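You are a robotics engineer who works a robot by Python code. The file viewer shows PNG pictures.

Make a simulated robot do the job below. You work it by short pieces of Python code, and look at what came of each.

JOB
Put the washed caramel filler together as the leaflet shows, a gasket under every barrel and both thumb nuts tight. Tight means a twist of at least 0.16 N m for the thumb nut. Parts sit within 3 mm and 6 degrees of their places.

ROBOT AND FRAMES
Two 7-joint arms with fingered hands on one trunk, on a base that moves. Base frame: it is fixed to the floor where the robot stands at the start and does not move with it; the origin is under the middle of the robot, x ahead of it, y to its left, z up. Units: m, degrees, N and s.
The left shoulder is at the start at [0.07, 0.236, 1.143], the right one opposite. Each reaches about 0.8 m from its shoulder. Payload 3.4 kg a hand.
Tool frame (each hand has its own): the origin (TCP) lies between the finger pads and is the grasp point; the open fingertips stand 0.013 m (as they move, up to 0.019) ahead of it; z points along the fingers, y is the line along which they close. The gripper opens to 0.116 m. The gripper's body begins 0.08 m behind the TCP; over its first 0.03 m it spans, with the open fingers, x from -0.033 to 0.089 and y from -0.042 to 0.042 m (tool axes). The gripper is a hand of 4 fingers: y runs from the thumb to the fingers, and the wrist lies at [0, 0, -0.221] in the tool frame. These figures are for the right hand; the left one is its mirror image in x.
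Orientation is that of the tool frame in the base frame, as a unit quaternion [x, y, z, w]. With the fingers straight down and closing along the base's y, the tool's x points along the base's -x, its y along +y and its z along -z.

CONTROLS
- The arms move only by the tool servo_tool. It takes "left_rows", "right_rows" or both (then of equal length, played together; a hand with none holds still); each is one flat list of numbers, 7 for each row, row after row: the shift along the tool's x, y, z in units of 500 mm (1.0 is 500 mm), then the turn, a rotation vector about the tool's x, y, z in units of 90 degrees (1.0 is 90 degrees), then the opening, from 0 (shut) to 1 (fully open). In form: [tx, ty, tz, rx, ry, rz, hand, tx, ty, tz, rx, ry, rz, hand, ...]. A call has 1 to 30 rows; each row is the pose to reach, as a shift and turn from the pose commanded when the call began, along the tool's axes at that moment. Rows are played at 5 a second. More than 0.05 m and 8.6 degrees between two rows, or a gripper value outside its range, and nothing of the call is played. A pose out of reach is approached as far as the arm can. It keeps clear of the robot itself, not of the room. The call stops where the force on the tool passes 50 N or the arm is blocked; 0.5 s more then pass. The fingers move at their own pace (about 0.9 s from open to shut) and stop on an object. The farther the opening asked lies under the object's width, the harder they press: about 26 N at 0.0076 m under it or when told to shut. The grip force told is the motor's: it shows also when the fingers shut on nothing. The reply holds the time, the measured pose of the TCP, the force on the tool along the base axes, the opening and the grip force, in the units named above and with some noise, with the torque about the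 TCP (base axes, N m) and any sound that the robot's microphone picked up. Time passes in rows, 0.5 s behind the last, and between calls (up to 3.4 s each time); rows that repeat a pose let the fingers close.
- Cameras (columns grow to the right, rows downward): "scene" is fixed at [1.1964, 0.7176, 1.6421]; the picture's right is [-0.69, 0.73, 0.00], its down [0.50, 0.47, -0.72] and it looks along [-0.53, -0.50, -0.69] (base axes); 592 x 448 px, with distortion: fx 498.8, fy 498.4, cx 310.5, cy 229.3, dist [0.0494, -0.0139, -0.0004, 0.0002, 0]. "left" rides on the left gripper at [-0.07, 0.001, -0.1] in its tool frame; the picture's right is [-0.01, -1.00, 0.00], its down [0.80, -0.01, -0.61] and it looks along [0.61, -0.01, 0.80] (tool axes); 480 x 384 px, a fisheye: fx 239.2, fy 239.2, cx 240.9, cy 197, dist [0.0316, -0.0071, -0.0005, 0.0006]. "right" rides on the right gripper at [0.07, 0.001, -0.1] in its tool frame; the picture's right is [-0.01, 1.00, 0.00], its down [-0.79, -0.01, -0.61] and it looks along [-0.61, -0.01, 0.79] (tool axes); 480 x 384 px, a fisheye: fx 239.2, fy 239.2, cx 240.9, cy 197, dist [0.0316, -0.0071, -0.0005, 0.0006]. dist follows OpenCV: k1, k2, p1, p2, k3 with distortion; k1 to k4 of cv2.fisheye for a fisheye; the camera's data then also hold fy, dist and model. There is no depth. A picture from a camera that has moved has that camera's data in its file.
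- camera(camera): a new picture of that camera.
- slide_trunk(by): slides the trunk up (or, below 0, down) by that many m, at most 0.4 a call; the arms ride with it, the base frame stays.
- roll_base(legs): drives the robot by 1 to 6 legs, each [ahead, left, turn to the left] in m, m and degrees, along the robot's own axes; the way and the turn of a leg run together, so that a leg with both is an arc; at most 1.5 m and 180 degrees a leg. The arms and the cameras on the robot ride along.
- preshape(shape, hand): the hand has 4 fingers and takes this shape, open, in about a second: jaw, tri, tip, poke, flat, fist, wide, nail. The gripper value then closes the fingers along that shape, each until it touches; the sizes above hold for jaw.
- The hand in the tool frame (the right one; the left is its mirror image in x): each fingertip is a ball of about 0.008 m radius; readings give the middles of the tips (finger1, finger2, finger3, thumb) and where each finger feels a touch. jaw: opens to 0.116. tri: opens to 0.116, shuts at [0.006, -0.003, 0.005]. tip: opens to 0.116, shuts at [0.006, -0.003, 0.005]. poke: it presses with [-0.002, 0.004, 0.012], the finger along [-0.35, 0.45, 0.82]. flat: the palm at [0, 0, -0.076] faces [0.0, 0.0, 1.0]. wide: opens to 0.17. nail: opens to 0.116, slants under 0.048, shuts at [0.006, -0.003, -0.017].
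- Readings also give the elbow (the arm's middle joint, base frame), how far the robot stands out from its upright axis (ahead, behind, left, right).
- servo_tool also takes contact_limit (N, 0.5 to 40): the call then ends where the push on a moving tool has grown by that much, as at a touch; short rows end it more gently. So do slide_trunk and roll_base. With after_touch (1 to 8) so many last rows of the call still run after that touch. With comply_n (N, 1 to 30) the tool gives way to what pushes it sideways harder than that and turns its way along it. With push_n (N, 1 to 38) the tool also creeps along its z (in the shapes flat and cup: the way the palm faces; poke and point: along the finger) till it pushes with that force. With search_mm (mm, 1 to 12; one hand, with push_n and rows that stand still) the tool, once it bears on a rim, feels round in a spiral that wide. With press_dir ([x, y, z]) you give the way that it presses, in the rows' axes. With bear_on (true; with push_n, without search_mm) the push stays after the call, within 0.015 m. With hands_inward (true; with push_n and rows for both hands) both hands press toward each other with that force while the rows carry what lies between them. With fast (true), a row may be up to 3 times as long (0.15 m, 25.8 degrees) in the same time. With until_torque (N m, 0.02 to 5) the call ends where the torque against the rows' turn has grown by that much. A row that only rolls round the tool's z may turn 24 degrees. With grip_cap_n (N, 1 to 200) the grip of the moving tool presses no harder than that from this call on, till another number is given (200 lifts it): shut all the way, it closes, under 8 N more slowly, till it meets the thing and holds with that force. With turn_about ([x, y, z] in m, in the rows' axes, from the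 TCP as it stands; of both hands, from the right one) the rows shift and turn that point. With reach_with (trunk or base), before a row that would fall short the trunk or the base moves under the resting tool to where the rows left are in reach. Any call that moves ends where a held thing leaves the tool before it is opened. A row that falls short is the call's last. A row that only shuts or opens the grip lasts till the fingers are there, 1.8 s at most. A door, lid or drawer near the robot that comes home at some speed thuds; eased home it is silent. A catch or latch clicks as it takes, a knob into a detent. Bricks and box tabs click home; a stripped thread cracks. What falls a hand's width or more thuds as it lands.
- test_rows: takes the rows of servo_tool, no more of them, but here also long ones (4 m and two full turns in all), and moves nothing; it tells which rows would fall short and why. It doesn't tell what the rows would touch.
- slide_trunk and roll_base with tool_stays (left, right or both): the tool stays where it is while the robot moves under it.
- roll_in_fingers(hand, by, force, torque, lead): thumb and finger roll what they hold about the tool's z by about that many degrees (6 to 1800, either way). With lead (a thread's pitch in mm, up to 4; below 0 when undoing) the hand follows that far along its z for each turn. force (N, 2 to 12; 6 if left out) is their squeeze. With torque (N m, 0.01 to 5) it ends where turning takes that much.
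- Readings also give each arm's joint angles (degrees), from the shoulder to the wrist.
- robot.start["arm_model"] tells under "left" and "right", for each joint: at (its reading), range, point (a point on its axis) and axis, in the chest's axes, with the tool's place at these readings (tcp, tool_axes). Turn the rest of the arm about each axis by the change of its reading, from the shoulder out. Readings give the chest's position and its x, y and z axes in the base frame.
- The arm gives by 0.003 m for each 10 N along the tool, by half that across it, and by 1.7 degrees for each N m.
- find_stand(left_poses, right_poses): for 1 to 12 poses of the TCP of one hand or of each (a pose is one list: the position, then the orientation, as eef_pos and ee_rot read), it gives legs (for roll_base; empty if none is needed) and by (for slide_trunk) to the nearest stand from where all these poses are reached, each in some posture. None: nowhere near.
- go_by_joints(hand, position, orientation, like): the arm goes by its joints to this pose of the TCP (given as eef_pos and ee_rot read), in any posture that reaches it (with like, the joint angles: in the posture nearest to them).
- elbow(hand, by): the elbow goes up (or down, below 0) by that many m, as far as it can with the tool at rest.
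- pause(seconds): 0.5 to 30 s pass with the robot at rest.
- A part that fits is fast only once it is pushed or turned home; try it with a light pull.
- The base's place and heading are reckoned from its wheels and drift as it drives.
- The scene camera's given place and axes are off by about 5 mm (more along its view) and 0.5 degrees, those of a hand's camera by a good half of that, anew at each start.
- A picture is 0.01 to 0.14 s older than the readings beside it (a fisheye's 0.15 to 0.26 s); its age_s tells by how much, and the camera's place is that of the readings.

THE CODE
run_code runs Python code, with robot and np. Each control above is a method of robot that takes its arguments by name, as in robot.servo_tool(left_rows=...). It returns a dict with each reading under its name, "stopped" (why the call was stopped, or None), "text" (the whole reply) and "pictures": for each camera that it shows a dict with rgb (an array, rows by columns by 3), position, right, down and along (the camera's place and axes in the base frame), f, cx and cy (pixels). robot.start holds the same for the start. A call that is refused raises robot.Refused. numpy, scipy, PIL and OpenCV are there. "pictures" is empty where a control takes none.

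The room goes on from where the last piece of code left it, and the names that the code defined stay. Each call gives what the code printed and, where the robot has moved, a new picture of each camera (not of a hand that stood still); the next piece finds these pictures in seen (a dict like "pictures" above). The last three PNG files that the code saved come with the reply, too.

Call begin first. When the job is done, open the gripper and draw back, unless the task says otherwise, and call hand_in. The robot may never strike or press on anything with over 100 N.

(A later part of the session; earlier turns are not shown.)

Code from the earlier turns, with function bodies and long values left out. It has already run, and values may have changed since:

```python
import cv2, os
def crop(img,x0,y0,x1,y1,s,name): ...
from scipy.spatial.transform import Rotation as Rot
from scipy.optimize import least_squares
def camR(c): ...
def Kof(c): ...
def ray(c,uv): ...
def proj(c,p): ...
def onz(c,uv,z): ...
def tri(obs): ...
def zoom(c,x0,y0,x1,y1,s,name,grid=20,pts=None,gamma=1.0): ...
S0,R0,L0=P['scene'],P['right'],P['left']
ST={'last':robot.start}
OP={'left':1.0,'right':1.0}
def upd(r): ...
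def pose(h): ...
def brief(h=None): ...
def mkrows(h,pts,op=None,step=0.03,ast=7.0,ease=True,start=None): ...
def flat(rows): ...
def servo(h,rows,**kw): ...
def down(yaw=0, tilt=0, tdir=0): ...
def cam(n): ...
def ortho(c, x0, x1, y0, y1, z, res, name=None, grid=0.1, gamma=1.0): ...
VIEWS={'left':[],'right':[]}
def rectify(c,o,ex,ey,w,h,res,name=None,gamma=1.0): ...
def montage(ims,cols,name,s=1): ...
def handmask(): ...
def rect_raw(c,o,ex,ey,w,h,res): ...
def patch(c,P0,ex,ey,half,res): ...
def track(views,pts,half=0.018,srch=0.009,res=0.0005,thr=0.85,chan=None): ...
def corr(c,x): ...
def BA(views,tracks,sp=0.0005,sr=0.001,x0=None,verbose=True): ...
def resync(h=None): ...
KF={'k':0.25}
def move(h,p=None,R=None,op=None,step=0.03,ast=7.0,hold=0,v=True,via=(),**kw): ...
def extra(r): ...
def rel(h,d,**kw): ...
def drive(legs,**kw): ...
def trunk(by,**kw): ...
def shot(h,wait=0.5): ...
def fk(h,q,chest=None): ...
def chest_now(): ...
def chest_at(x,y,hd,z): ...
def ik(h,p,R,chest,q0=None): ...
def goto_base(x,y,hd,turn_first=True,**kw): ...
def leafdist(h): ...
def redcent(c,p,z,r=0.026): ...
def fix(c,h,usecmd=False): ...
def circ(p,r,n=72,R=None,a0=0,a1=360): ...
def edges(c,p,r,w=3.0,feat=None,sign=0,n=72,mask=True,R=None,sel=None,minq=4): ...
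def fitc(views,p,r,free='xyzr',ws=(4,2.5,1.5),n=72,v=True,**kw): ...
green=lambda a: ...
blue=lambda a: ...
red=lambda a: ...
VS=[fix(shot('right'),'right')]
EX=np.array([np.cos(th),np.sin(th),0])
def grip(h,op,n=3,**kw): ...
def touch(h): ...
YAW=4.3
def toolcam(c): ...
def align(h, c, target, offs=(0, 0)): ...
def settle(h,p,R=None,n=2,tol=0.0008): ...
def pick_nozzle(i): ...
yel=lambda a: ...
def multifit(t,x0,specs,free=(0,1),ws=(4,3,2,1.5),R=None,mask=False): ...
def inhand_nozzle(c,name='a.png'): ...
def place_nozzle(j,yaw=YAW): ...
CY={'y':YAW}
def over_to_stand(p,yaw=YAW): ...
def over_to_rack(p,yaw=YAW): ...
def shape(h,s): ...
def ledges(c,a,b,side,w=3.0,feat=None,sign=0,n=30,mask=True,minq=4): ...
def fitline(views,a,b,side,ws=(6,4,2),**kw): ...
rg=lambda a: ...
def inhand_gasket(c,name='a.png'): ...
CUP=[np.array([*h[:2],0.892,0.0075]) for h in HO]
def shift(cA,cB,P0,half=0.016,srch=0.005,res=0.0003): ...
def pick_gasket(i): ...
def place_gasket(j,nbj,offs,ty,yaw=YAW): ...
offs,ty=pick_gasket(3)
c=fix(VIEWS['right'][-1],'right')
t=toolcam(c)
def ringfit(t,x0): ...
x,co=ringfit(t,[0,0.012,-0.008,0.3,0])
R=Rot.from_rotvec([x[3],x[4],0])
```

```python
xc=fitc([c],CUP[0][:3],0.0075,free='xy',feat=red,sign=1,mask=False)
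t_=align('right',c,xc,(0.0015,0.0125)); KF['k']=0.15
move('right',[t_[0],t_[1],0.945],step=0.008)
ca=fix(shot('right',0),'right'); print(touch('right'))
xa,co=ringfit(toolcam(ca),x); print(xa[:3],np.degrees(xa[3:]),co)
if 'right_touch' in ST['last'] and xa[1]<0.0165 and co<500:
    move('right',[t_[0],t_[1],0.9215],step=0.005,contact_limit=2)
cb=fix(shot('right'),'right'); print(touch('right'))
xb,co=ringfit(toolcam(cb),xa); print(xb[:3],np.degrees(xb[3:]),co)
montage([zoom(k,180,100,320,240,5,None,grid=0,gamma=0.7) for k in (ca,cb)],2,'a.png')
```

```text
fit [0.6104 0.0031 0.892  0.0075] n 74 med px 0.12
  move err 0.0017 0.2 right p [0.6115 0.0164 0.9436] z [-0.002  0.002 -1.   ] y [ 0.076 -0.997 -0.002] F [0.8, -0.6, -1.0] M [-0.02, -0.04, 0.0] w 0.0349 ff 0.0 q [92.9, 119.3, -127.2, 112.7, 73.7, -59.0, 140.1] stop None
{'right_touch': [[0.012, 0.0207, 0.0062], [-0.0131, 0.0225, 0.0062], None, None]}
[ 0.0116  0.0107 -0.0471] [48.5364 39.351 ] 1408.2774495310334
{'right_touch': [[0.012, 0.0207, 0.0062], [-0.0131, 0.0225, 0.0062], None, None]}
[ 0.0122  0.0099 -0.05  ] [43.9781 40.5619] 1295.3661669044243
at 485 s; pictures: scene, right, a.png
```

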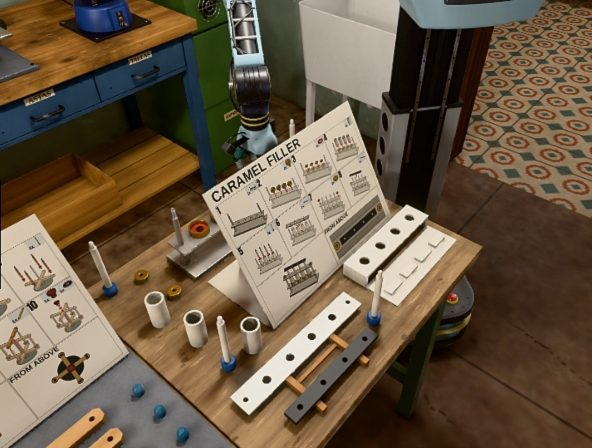

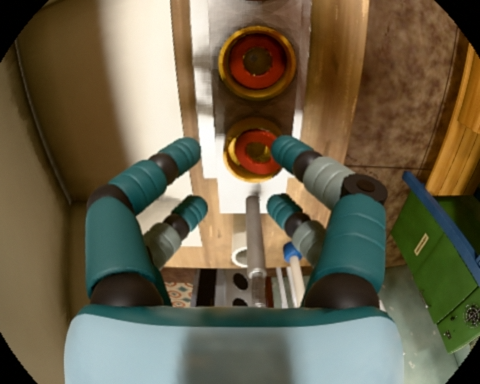

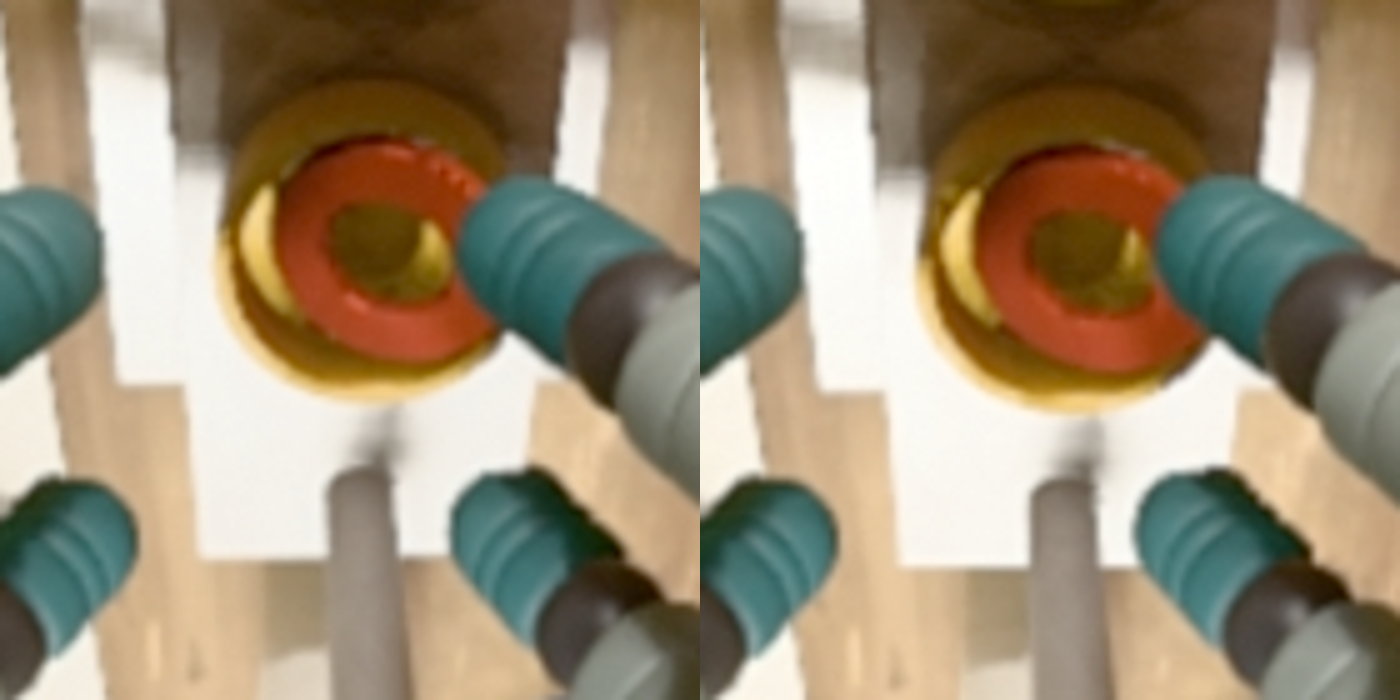

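```python
def upd(r):
    if 'left_eef_pos' in r: ST['last']={k:v for k,v in r.items() if k!='pictures'}
    return r
KF['k']=0.3
move('right',[0.612,0.003,0.955],step=0.01); grip('right',0.5)
ca=fix(shot('right'),'right')
move('right',[0.635,0.0,1.01],step=0.02); move('right',[0.61,-0.01,1.01],down(YAW-130)); cb=fix(shot('right'),'right')
move('right',[0.61,-0.01,1.01],down(YAW)); move('right',[0.615,-0.01,1.005],down(YAW+70)); cc=fix(shot('right'),'right'); CY['y']=YAW+70
montage([zoom(k,*(proj(k,CUP[0][:3]).astype(int)-40),*(proj(k,CUP[0][:3]).astype(int)+40),6,None,grid=0,gamma=0.7) for k in (ca,cb,cc)],3,'a.png')
```

```text
move err 0.0018 0.1 right p [0.6129 0.0046 0.9551] z [-0.     0.002 -1.   ] y [ 0.072 -0.997 -0.002] F [-0.3, -0.2, 0.0] M [-0.02, -0.02, 0.0] w 0.035 ff 0.0 q [91.8, 122.0, -124.4, 113.4, 74.7, -60.5, 137.4] stop None
  move err 0.0015 0.2 right p [0.6342 0.0012 1.0095] z [-0.     0.002 -1.   ] y [ 0.076 -0.997 -0.002] F [0.0, -0.6, -0.2] M [-0.01, 0.0, 0.01] w 0.0577 ff 0.1 q [92.3, 125.0, -113.8, 113.8, 79.6, -70.5, 132.5] stop None
  move err 0.0023 0.4 right p [ 0.6099 -0.0121  1.0109] z [-0.002 -0.005 -1.   ] y [ 0.81  -0.586  0.002] F [0.1, 0.4, 0.0] M [-0.04, 0.02, -0.02] w 0.0577 ff 0.0 q [85.7, 129.2, -110.6, 119.6, 79.9, -68.1, 83.8] stop None
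  move err 0.0011 0.3 right p [ 0.611  -0.0102  1.0105] z [-0.002 -0.004 -1.   ] y [-0.076  0.997 -0.004] F [0.4, -0.4, 0.0] M [-0.02, -0.03, -0.02] w 0.0577 ff 0.1 q [79.8, 127.1, -108.9, 119.0, 81.8, -63.7, -45.5] stop None
  move err 0.0022 0.2 right p [ 0.6154 -0.0098  1.0028] z [ 0.     0.003 -1.   ] y [-0.962  0.273  0.   ] F [-0.7, -0.6, 0.4] M [0.0, -0.01, -0.01] w 0.0577 ff 0.1 q [76.6, 125.3, -107.9, 117.4, 83.5, -60.7, -115.8] stop None
at 500 s; pictures: scene, right, a.png
```

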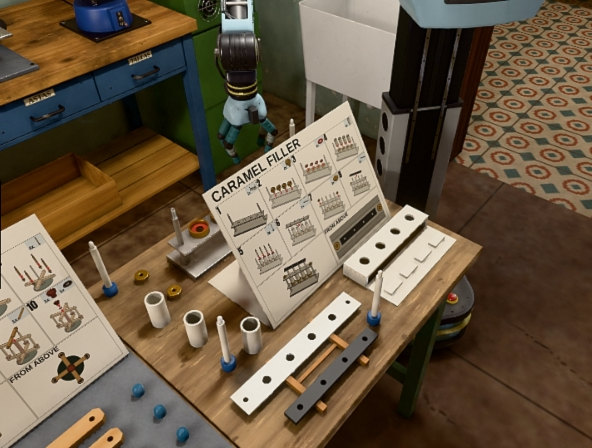

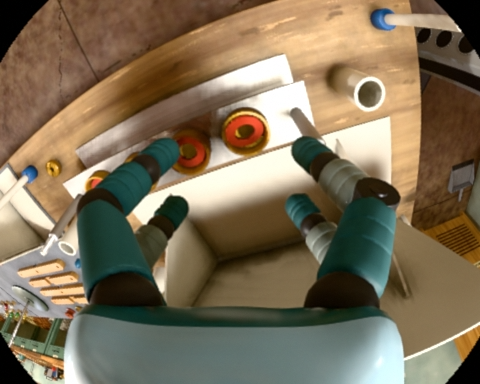

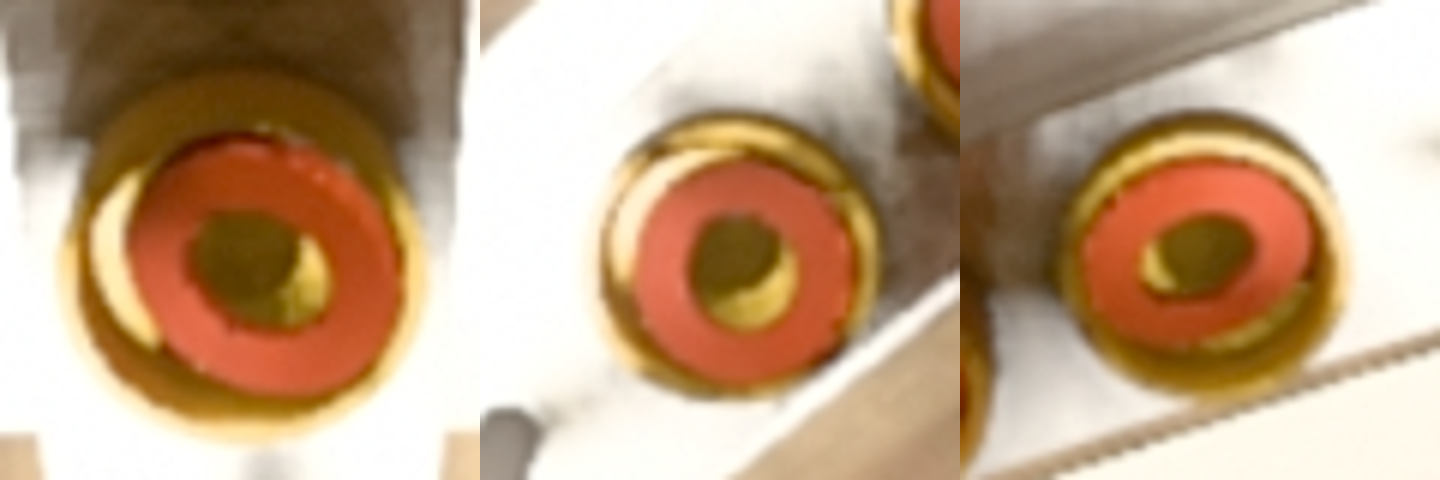

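```python
def ringfit_mv(views,x0,v=True):
    x=np.array(x0,float)
    for w in (4,3,2,1.5):
        R=Rot.from_rotvec([x[3],x[4],0]); specs=[(0.0172,lambda cs:cs<0.4,-1),(0.009,lambda cs:cs>-0.4,1)]
        rr=lambda a:(a[...,0]-a[...,1])/(a[...,0]+20)*200
        E=[(c,r,edges(c,x[:3],r,w,feat=rr,sign=sg,mask=False,R=R,sel=se)) for c in views for r,se,sg in specs]
        def f(y):
            R=Rot.from_rotvec([y[3],y[4],0])
            return np.concatenate([((proj(c,circ(y[:3],r,72,R)[i]).reshape(-1,2)-uv)*nr).sum(1) for c,r,(i,uv,nr) in E if len(i)])
        s=least_squares(f,x,loss='cauchy',f_scale=0.5,x_scale=[.001]*3+[.03]*2); x=s.x
    n=Rot.from_rotvec([x[3],x[4],0]).apply([0,0,1])
    if v: print('ring',x[:3],'tilt %.1f'%np.degrees(np.hypot(*x[3:])),'high side dir',np.round(-n[:2]/np.linalg.norm(n[:2]),2),len(s.fun),np.median(abs(s.fun)).round(2))
    return x
xg=ringfit_mv([ca,cb,cc],[0.610,0.0,0.900,-0.3,0])
R=Rot.from_rotvec([xg[3],xg[4],0])
montage([zoom(k,*(proj(k,CUP[0][:3]).astype(int)-40),*(proj(k,CUP[0][:3]).astype(int)+40),6,None,grid=0,gamma=0.7,pts=np.vstack([proj(k,circ(xg[:3],r,24,R)) for r in (.0172,.009)])) for k in (ca,cb,cc)],3,'a.png')
move('right',[0.64,-0.03,1.06],down(YAW)); CY['y']=YAW
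r=shape('right','poke'); print(r['right_fingertips'],r['right_grip_width'])
```

```text
ring [0.6116 0.0011 0.9054] tilt 24.3 high side dir [ 0.24 -0.97] 215 0.46
  move err 0.0014 0.3 right p [ 0.6388 -0.0301  1.0592] z [-0.004 -0.    -1.   ] y [-0.078  0.997  0.   ] F [0.1, -0.5, 0.1] M [-0.01, 0.05, -0.01] w 0.0577 ff 0.1 q [78.3, 129.4, -98.2, 114.6, 89.7, -71.3, -53.7] stop None
[[0.0185, 0.0124, -0.0179], [-0.019, 0.0123, -0.0195], [-0.0196, -0.0111, -0.0191], [0.003, 0.003, 0.0063]] 0.0003
at 505 s; pictures: scene, right, a.png
```

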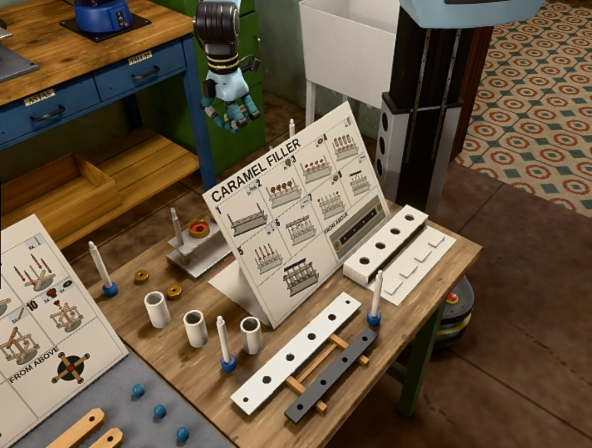

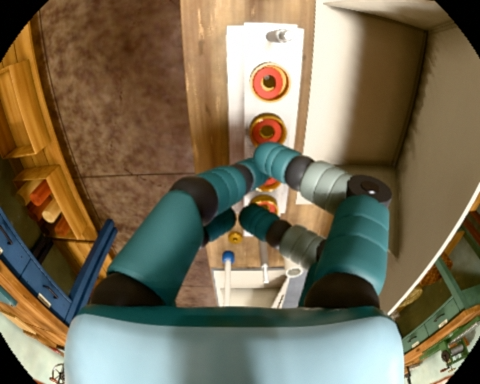

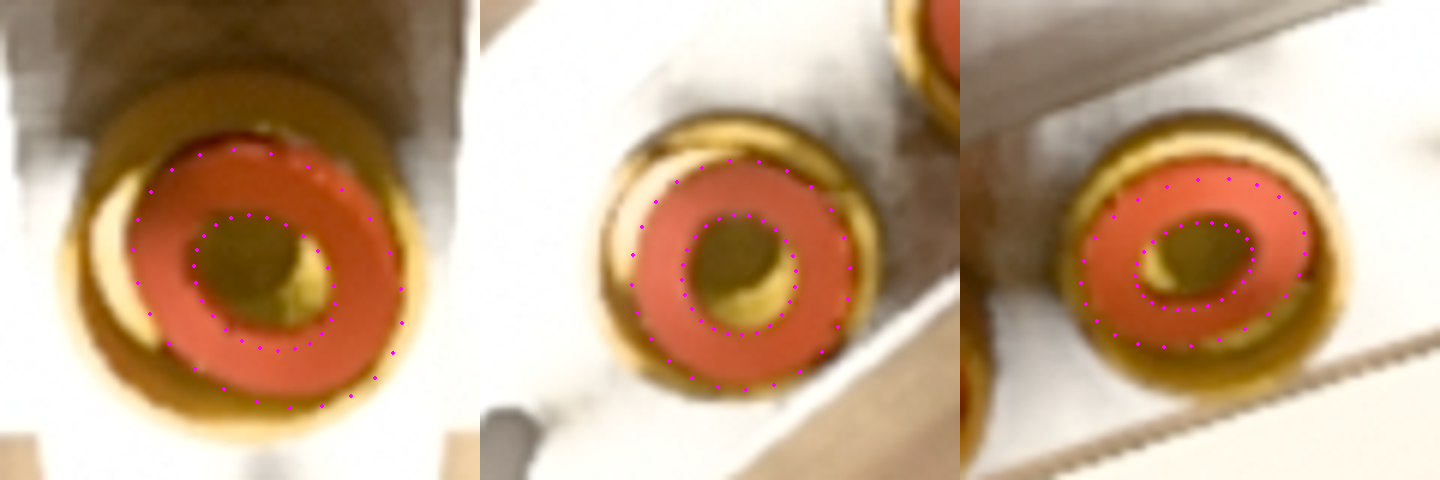

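```python
OP['right']=0.0
Rk=down(YAW-180); tipo=np.array([0.002,0.0035,0.006])
move('right',[0.615,0.0,1.03],Rk,via=[([0.63,-0.02,1.05],down(YAW-90))]); CY['y']=YAW-180
print(ST['last']['right_fingertips'])
ball=CUP[0][:3]+0.0015*np.array([-0.2,0.97,0]); pt=ball-Rk.apply(tipo)
move('right',[pt[0],pt[1],0.965],step=0.02)
c=fix(shot('right'),'right')
x2=fitc([c],[*CUP[1][:2],0.904],0.0218,free='xy',mask=False); print(CUP[1])
zoom(c,170,20,310,230,5,'a.png',pts=np.vstack([proj(c,circ([*CUP[k][:2],0.904],0.0218,24)) for k in (0,1)]+[proj(c,c['tp']+c['tR'].apply(tipo))]),gamma=0.7)
```

```text
move err 0.0009 0.1 right p [0.6154 0.0005 1.0307] z [-0.002 -0.    -1.   ] y [ 0.074 -0.997 -0.   ] F [-0.6, 0.4, -0.3] M [-0.03, 0.01, -0.02] w 0.0003 ff 0.1 q [80.3, 127.6, -104.0, 120.3, 84.1, -68.2, 134.8] stop None
[[0.0184, 0.0127, -0.0208], [-0.0192, 0.0134, -0.0211], [-0.0194, -0.0125, -0.0208], [0.0004, 0.0006, 0.0061]]
  move err 0.0009 0.1 right p [0.6081 0.0079 0.9641] z [-0.002 -0.    -1.   ] y [ 0.074 -0.997 -0.   ] F [-0.1, -0.3, -0.4] M [-0.05, -0.01, -0.01] w 0.0003 ff 0.0 q [82.0, 120.1, -117.9, 115.5, 77.5, -57.0, 139.8] stop None
fit [0.6679 0.0065 0.904  0.0218] n 53 med px 0.56
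[0.6701 0.0076 0.892  0.0075]
at 513 s; pictures: scene, right, a.png
```

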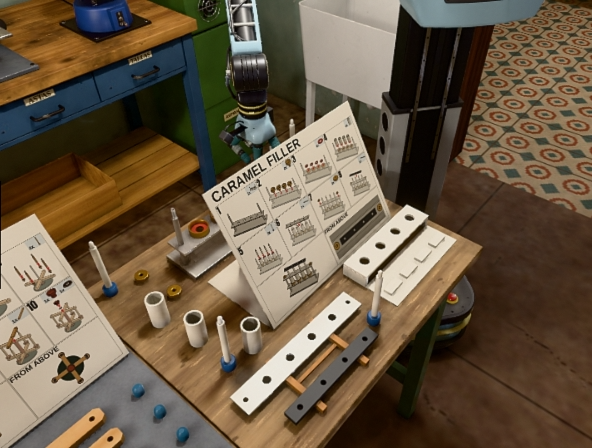

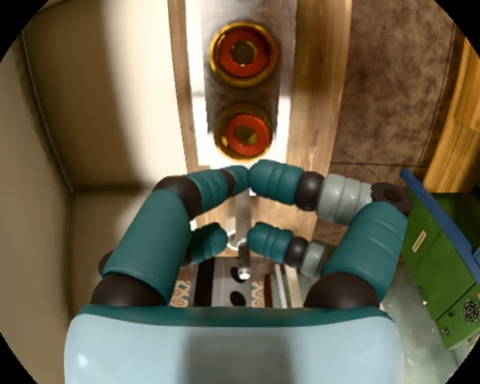

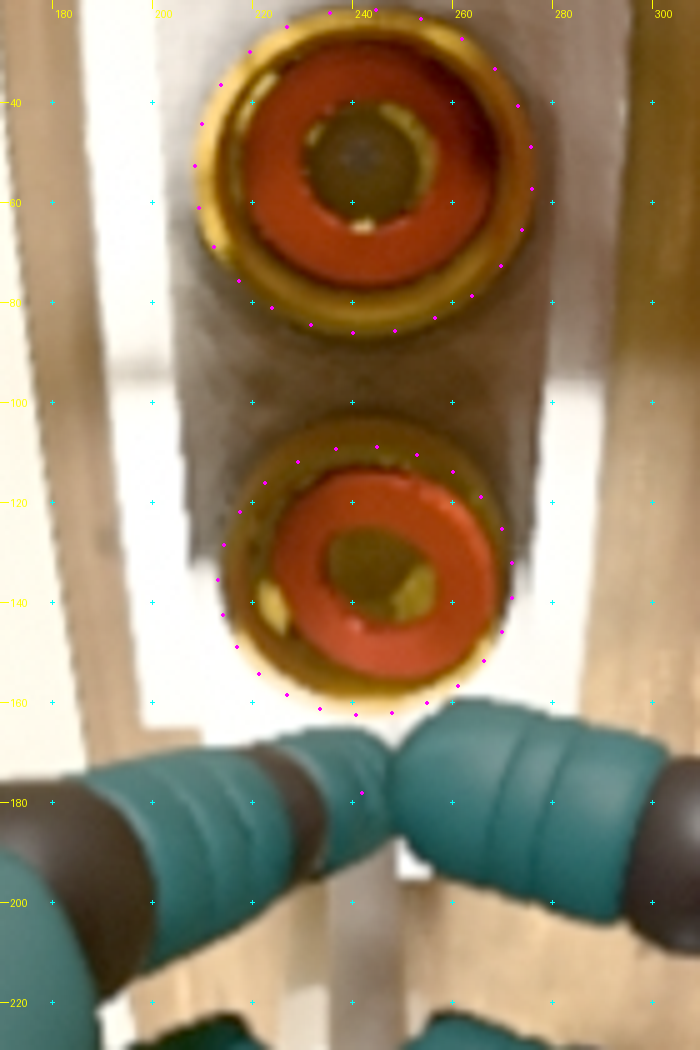

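```python
tipo=np.array([0.0005,0.001,0.006]); pt=ball-Rk.apply(tipo)
move('right',[pt[0],pt[1],0.925],step=0.015,v=False)
r=move('right',[pt[0],pt[1],0.9015],step=0.003,contact_limit=2); print(touch('right'))
c1=fix(shot('right'),'right')
move('right',[pt[0],pt[1],0.962],step=0.01)
c=fix(shot('right'),'right')
montage([zoom(k,190,90,300,200,6,None,grid=0,gamma=0.7) for k in (c1,c)],2,'a.png')
```

```text
!! stopped in row 7 (right hand): the force on the tool changed by as much as was asked; the commanded pose now lies on the row's line, as far along as the tool got []
  move err 0.0119 0.0 right p [0.6089 0.0065 0.9133] z [-0.002 -0.    -1.   ] y [ 0.074 -0.997 -0.   ] F [0.6, -0.4, -0.5] M [0.01, 0.0, 0.0] w 0.0003 ff 0.0 q [81.3, 112.6, -126.3, 108.8, 76.7, -47.2, 142.1] stop stopped in row 7 (right hand): the force on the tool changed by as much as was asked; the commanded pose now lies on the row's line, as far along as the tool got
{}
  move err 0.0015 0.0 right p [0.6087 0.0043 0.9621] z [-0.002 -0.    -1.   ] y [ 0.074 -0.997 -0.   ] F [0.2, 0.0, 0.1] M [-0.01, 0.01, -0.03] w 0.0003 ff 0.2 q [79.4, 120.0, -116.3, 115.2, 78.6, -55.8, 139.2] stop None
at 519 s; pictures: scene, right, a.png
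```

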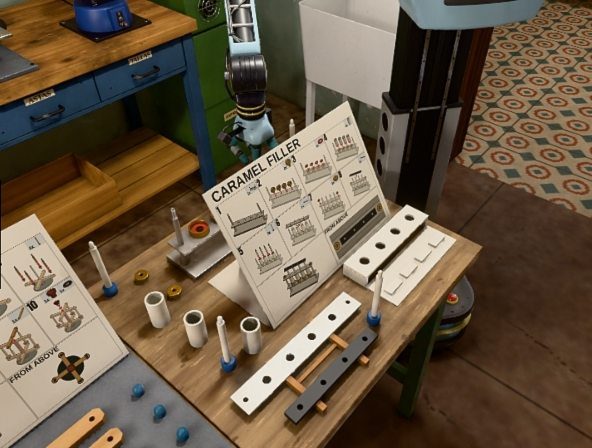

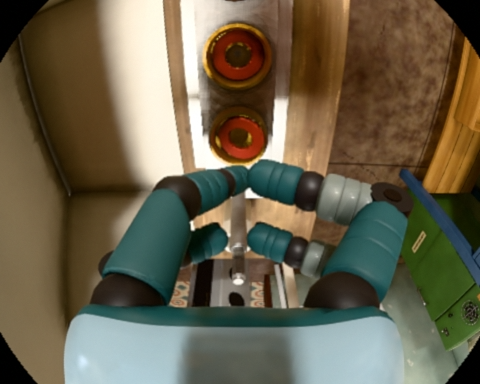

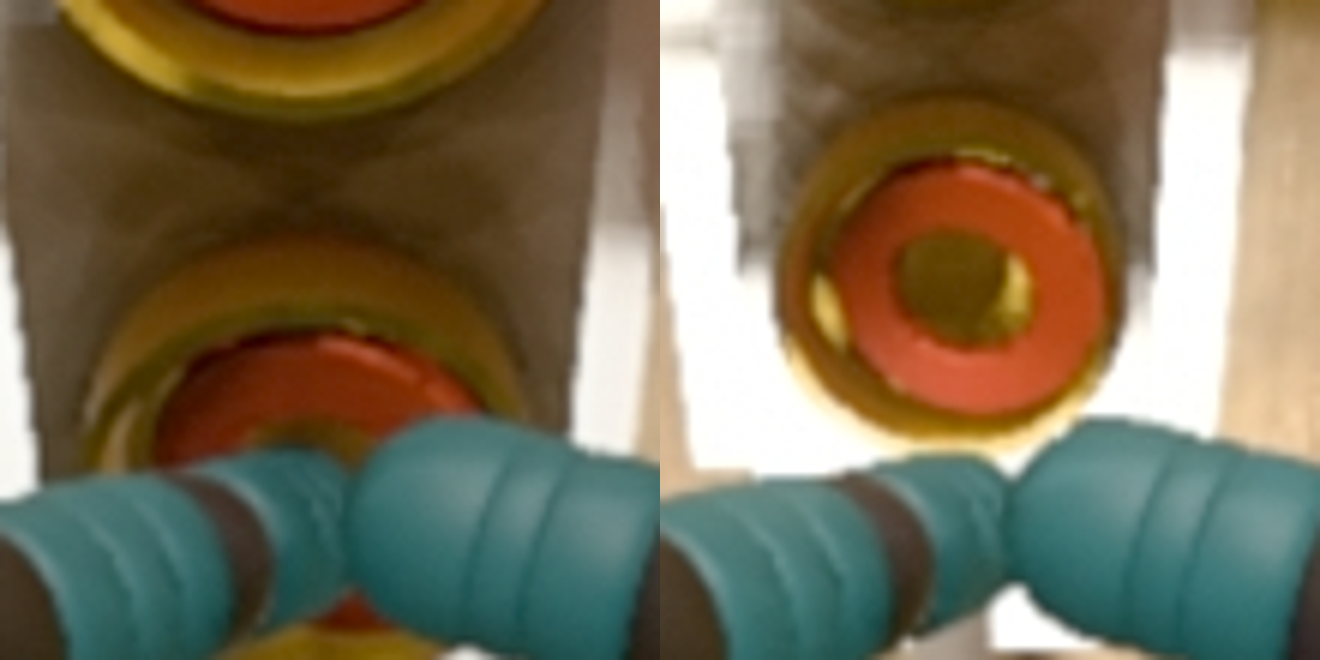

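```python
move('right',[pt[0],pt[1],0.92],step=0.015,v=False)
r=move('right',[pt[0],pt[1],0.904],step=0.002,contact_limit=6); print(touch('right'))
c1=fix(shot('right'),'right')
move('right',[pt[0],pt[1],0.962],step=0.01)
c=fix(shot('right'),'right')
montage([zoom(k,190,90,300,200,6,None,grid=0,gamma=0.7) for k in (c1,c)],2,'a.png')
```

```text
!! stopped in row 10 (right hand): the force on the tool changed by as much as was asked; the commanded pose now lies on the row's line, as far along as the tool got []
  move err 0.0056 0.2 right p [0.6113 0.0059 0.9093] z [ 0.  0. -1.] y [ 0.072 -0.997  0.   ] F [0.0, -0.8, 3.0] M [-0.01, -0.01, -0.01] w 0.0003 ff 0.1 q [79.9, 111.5, -125.9, 108.2, 77.2, -46.0, 142.4] stop stopped in row 10 (right hand): the force on the tool changed by as much as was asked; the commanded pose now lies on the row's line, as far along as the tool got
{'right_touch': [None, None, None, [0.0026, -0.0019, 0.0139]]}
  move err 0.0018 0.1 right p [0.6079 0.0049 0.9622] z [ 0.  0. -1.] y [ 0.074 -0.997  0.   ] F [0.0, -0.2, -0.1] M [0.01, 0.0, 0.01] w 0.0003 ff 0.1 q [78.0, 119.8, -115.2, 115.5, 79.0, -55.4, 139.6] stop None
at 526 s; pictures: scene, a.png
```

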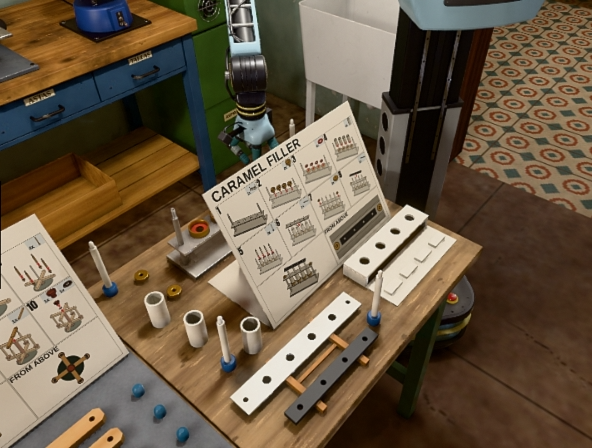

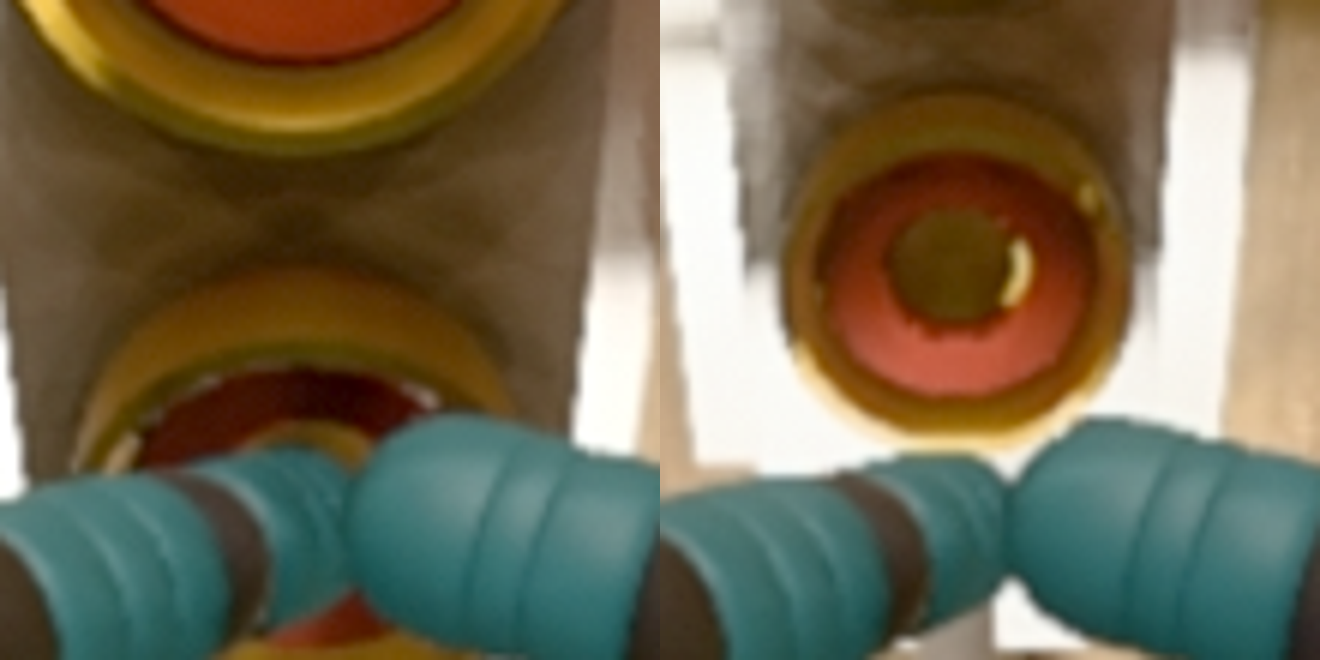

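```python
move('right',[0.62,-0.02,1.03],step=0.02); shape('right','jaw')
W=[fix(shot('right'),'right')]
move('right',[0.64,-0.03,1.02],down(YAW+70),via=[([0.63,-0.03,1.04],down(YAW-60))]); CY['y']=YAW+70; W.append(fix(shot('right'),'right'))
move('right',[0.74,-0.03,1.02],down(YAW+70)); W.append(fix(shot('right'),'right'))
move('right',[0.72,-0.02,1.02],down(YAW)); CY['y']=YAW; W.append(fix(shot('right'),'right'))
move('right',[0.60,-0.04,1.03],down(YAW)); W.append(fix(shot('right'),'right'))
rr=lambda a:(a[...,0]-a[...,1])/(a[...,0]+20)*200
for j in range(4): fitc(W,[*CUP[j][:2],0.895],0.009,free='xyz',feat=rr,sign=1,sel=lambda cs:cs>-0.2,ws=(3,2,1.5))
montage([ortho(k,0.57,0.83,-0.035,0.055,0.895,0.0003,None,0,gamma=0.8) for k in W],5,'a.png')
```

```text
move err 0.0016 0.1 right p [ 0.6203 -0.0212  1.031 ] z [-0.002 -0.    -1.   ] y [ 0.074 -0.997 -0.   ] F [-0.3, -0.3, -0.8] M [0.02, 0.02, -0.01] w 0.0003 ff 0.1 q [77.0, 129.6, -102.2, 118.5, 86.7, -66.5, 130.5] stop None
  move err 0.0018 0.2 right p [ 0.6391 -0.0314  1.0206] z [-0.    -0.003 -1.   ] y [-0.963  0.27  -0.   ] F [0.1, 0.7, 0.1] M [-0.02, -0.01, -0.01] w 0.1158 ff 0.0 q [74.4, 125.9, -103.0, 112.4, 88.8, -62.9, -122.8] stop None
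  move err 0.0011 0.0 right p [ 0.7396 -0.0298  1.019 ] z [ 0.  0. -1.] y [-0.963  0.27   0.   ] F [-0.4, 0.6, -0.5] M [-0.03, 0.05, 0.03] w 0.1158 ff 0.0 q [77.2, 109.5, -101.1, 85.4, 96.6, -67.2, -134.2] stop None
  move err 0.0011 0.3 right p [ 0.7199 -0.0209  1.0193] z [ 0.004 -0.002 -1.   ] y [-0.076  0.997 -0.002] F [-0.6, 0.5, -0.1] M [-0.04, -0.02, 0.01] w 0.1158 ff 0.1 q [74.5, 112.1, -99.7, 92.1, 95.1, -65.6, -60.0] stop None
  move err 0.0017 0.4 right p [ 0.5984 -0.0399  1.0305] z [ 0.004  0.002 -1.   ] y [-0.08   0.997  0.002] F [-0.7, -1.0, 0.6] M [-0.02, -0.03, -0.04] w 0.1158 ff 0.1 q [72.4, 134.1, -102.7, 121.7, 87.1, -61.7, -51.5] stop None
fit [0.6106 0.0028 0.8995 0.009 ] n 164 med px 0.32
fit [0.6718 0.0072 0.8972 0.009 ] n 177 med px 0.47
fit [0.7295 0.0136 0.9002 0.009 ] n 140 med px 0.33
fit [0.7874 0.0172 0.9015 0.009 ] n 95 med px 0.28
at 547 s; pictures: scene, right, a.png
```

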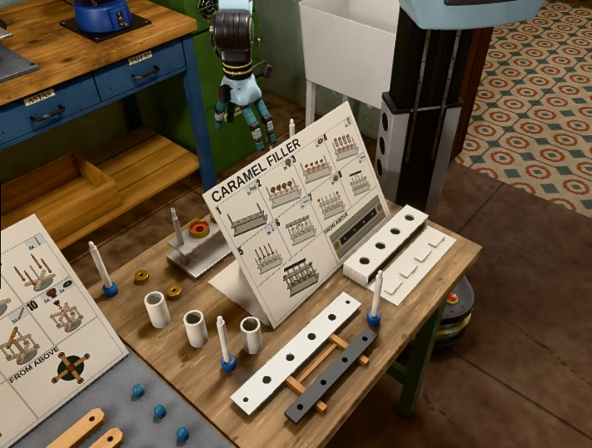

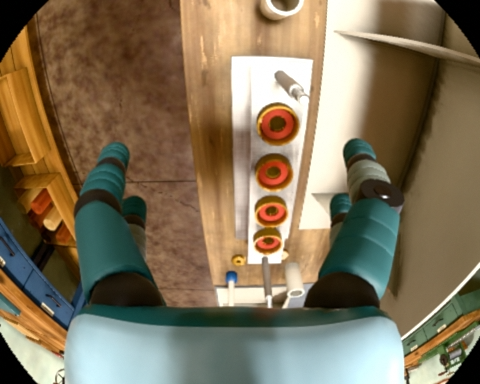

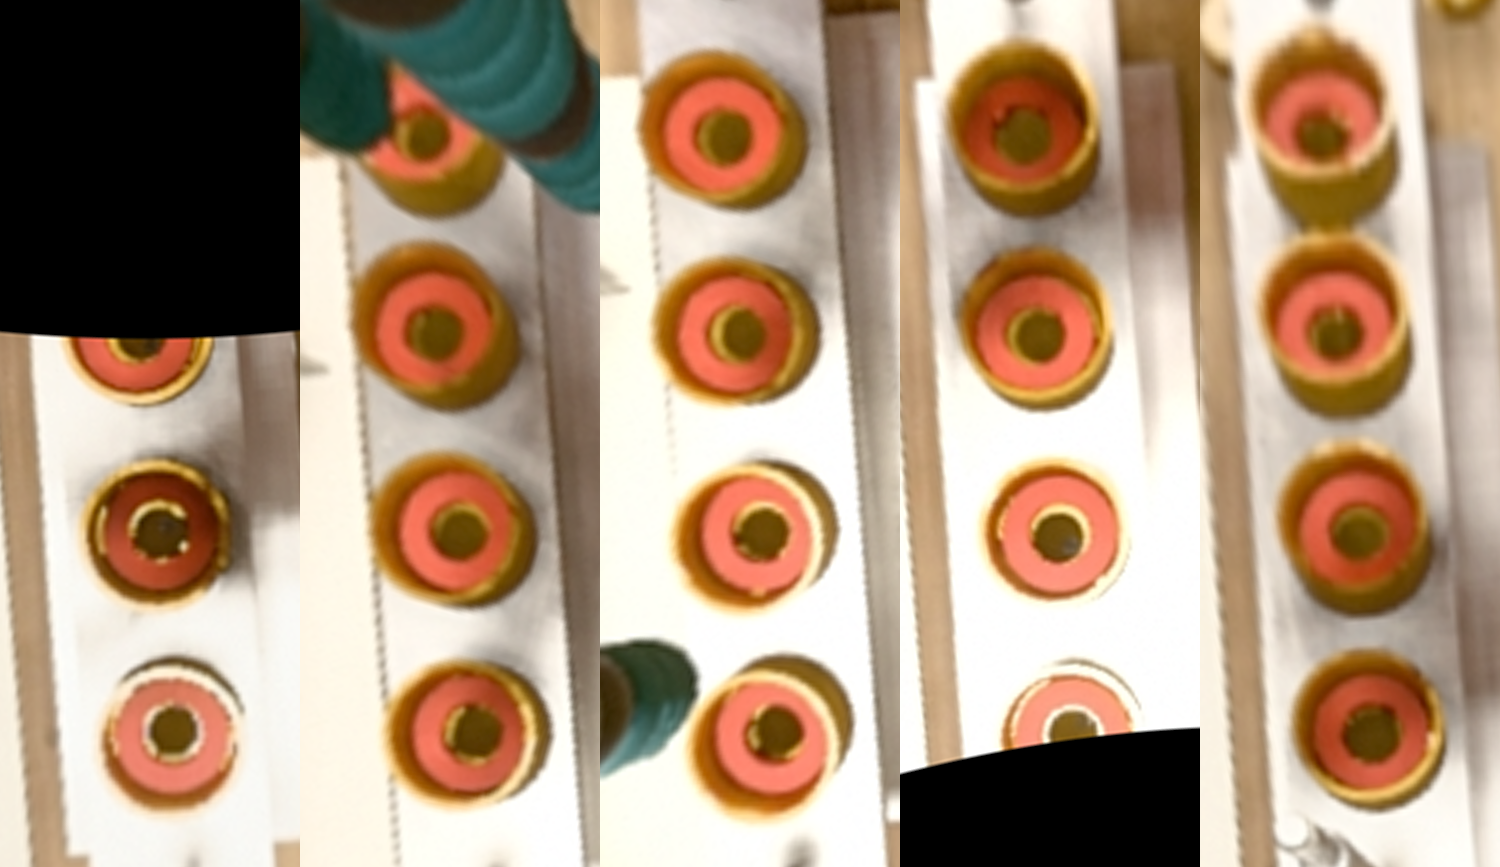

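```python
p,_=tri([(cc,(369.5,93.5)),(W[4],(281.5,-3)),(VS[2],(356.5,137.5))]); print(p,_)
ALL=VS+W+[ca,cb,cc]
B0=fitc([cc,VS[2],VS[4],W[1],W[2],VS[3]],p,0.0175,feat=blue,sign=-1,ws=(4,3,2),sel=lambda cs:cs<0.3)
B0i=fitc([cc,VS[2],VS[4],W[1],W[2],VS[3]],B0[:3],0.0135,feat=blue,sign=1,ws=(3,2,1.5))
fitc([cc,VS[2],VS[4],W[1],W[2],VS[3]],[*B0[:2],0.82],0.0175,free='z',feat=None,sel=lambda cs:cs>0.6)
montage([zoom(k,*(proj(k,B0[:3]-[0,0,0.03]).astype(int)-40),*(proj(k,B0[:3]-[0,0,0.03]).astype(int)+40),6,None,grid=0,pts=np.vstack([proj(k,circ(B0[:3],B0[3],24)),proj(k,circ(B0i[:3],B0i[3],24)),proj(k,circ([*B0[:2],0.82],B0[3],24))])) for k in (cc,VS[4],W[1])],3,'a.png')
zoom(VS[5],140,180,340,310,6,'b.png',grid=10)
zoom(VS[0],210,180,340,290,8,'c.png',grid=10)
```

```text
[ 0.4815 -0.0052  0.8876] [[-0.2, -0.9], [0.9, 0.5], [0.3, 0.2]]
fit [ 0.4814 -0.0039  0.8881  0.018 ] n 201 med px 0.16
fit [ 0.4811 -0.0038  0.8876  0.0136] n 344 med px 0.19
fit [ 0.4814 -0.0039  0.828   0.0175] n 80 med px 0.60
at 547 s; pictures: a.png, b.png, c.png
```

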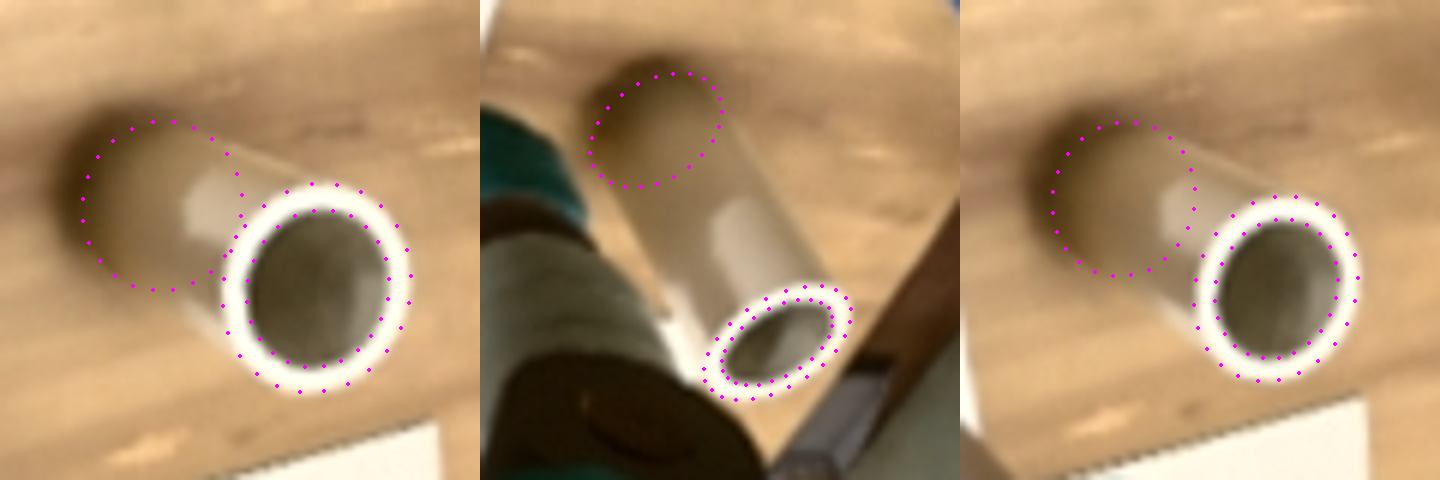

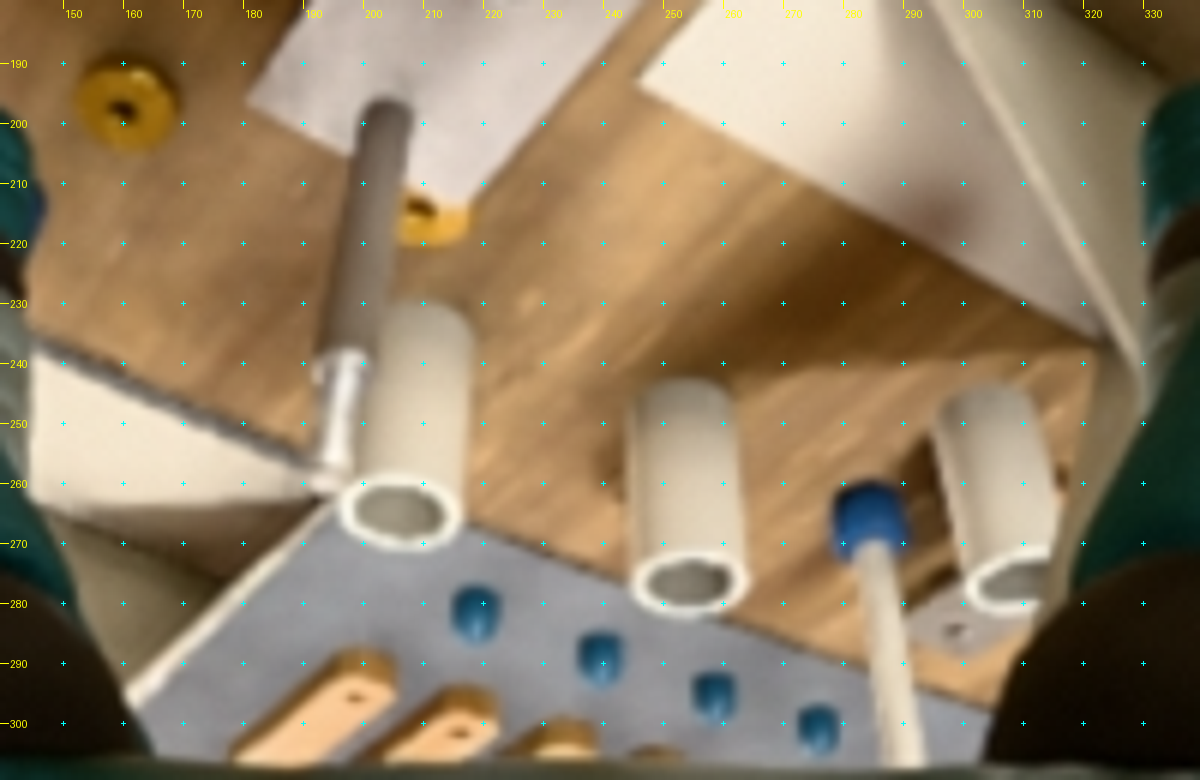

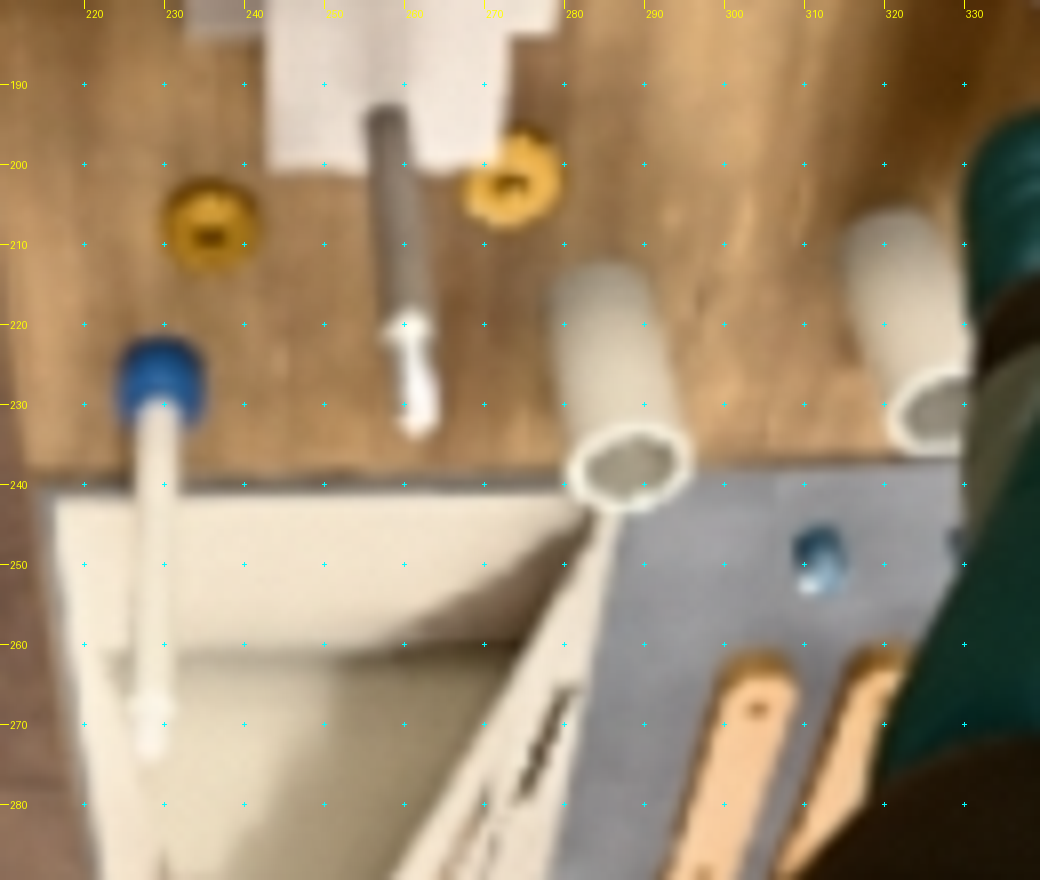

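```python
print('piston tip',tri([(VS[2],(459.5,114)),(R0,(281,133))]))
print('piston head',onz(cc,(384,20),0.835),onz(VS[2],(388.5,79),0.835),onz(VS[4],(443,114),0.835))
a=onz(VS[5],(398,31),0.823); print('brace foot',a, onz(W[4],(335,32),0.823))
# brace edge: intersect a ray with the brace's plane
def onplane(c,uv,p0,n):
    d=ray(c,uv); o_=np.array(c['position']); return o_+d*((p0-o_)@n)/(d@n)
print('brace edge',onplane(W[4],(400,42),a,EX),onplane(W[4],(470,61),a,EX),onplane(cc,(411,295),a,EX))
grip('right',0.36,n=4)
move('right',[B0[0],B0[1],0.955],down(YAW),via=[([0.49,-0.02,1.03],None)]); print(leafdist('right'))
c=fix(shot('right'),'right'); x=fitc([c],B0[:3],0.0136,free='xy',feat=blue,sign=1,mask=False); print(B0)
```

```text
piston tip (array([ 0.4212, -0.0794,  0.9603]), [[1.0, -5.2], [4.4, 0.2]])
piston head [ 0.4243 -0.0738  0.835 ] [ 0.4262 -0.0753  0.835 ] [ 0.428  -0.0787  0.835 ]
brace foot [0.5011 0.0724 0.823 ] [0.5013 0.0747 0.823 ]
brace edge [0.4976 0.1183 0.9012] [0.496  0.1401 0.9793] [0.4975 0.12   1.031 ]
  !! None ['right hand out of reach, approached as far as the arm can: row 6 (row 6: joint 2, 4 at its end (1 is at the shoulder); short by 0.007 m and 0.0 degrees)']
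  move err 0.0793 0.3 right p [ 0.4956 -0.021   1.0311] z [ 0.004  0.002 -1.   ] y [-0.078  0.997  0.002] F [0.9, -0.9, -0.3] M [-0.05, 0.0, 0.03] w 0.0422 ff 0.1 q [61.3, 145.6, -106.2, 143.9, 77.0, -51.6, -39.1] stop None
[0.291 0.21  0.134]
fit [ 0.4815 -0.0031  0.8881  0.0136] n 74 med px 0.20
[ 0.4814 -0.0039  0.8881  0.018 ]
at 551 s; pictures: scene, right
```

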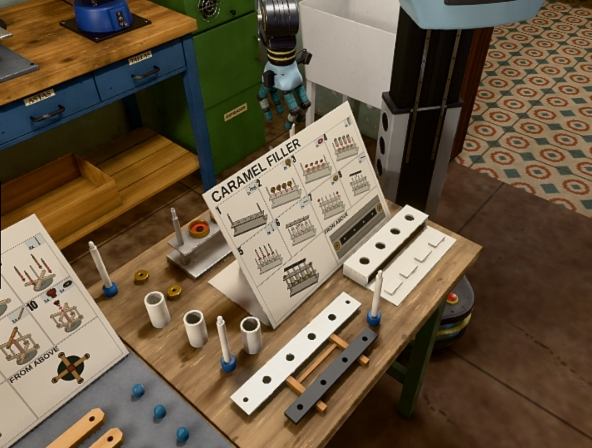

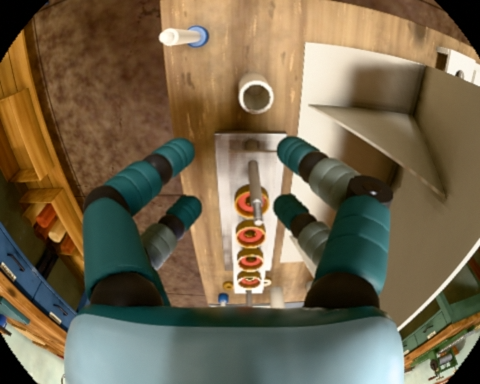

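```python
move('right',[0.58,-0.03,1.05],v=False)
r=goto_base(-0.04,0.11,56)
upd(robot.pause(seconds=1.0)); resync()
move('right',[B0[0],B0[1]-0.01,1.03],down(YAW))
c=fix(shot('right'),'right'); x=fitc([c],B0[:3],0.0136,free='xy',feat=blue,sign=1,mask=False,ws=(6,4,2)); print(B0)
zoom(c,170,20,330,230,5,'a.png',pts=proj(c,circ(x[:3],x[3],24)))
```

```text
base [-0.0392, 0.1056, 55.6] None [0.456, 0.263, 0.566, 0.585]
  move err 0.0003 0.2 right p [ 0.4815 -0.0139  1.0297] z [ 0.002  0.    -1.   ] y [-0.072  0.997 -0.   ] F [-0.3, -0.7, 0.3] M [0.0, 0.01, 0.01] w 0.0422 ff 0.0 q [62.3, 129.4, -96.5, 128.2, 86.4, -57.1, -39.6] stop None
fit [ 0.4816 -0.0036  0.8881  0.0136] n 74 med px 0.31
[ 0.4814 -0.0039  0.8881  0.018 ]
at 558 s; pictures: scene, right, left, a.png
```

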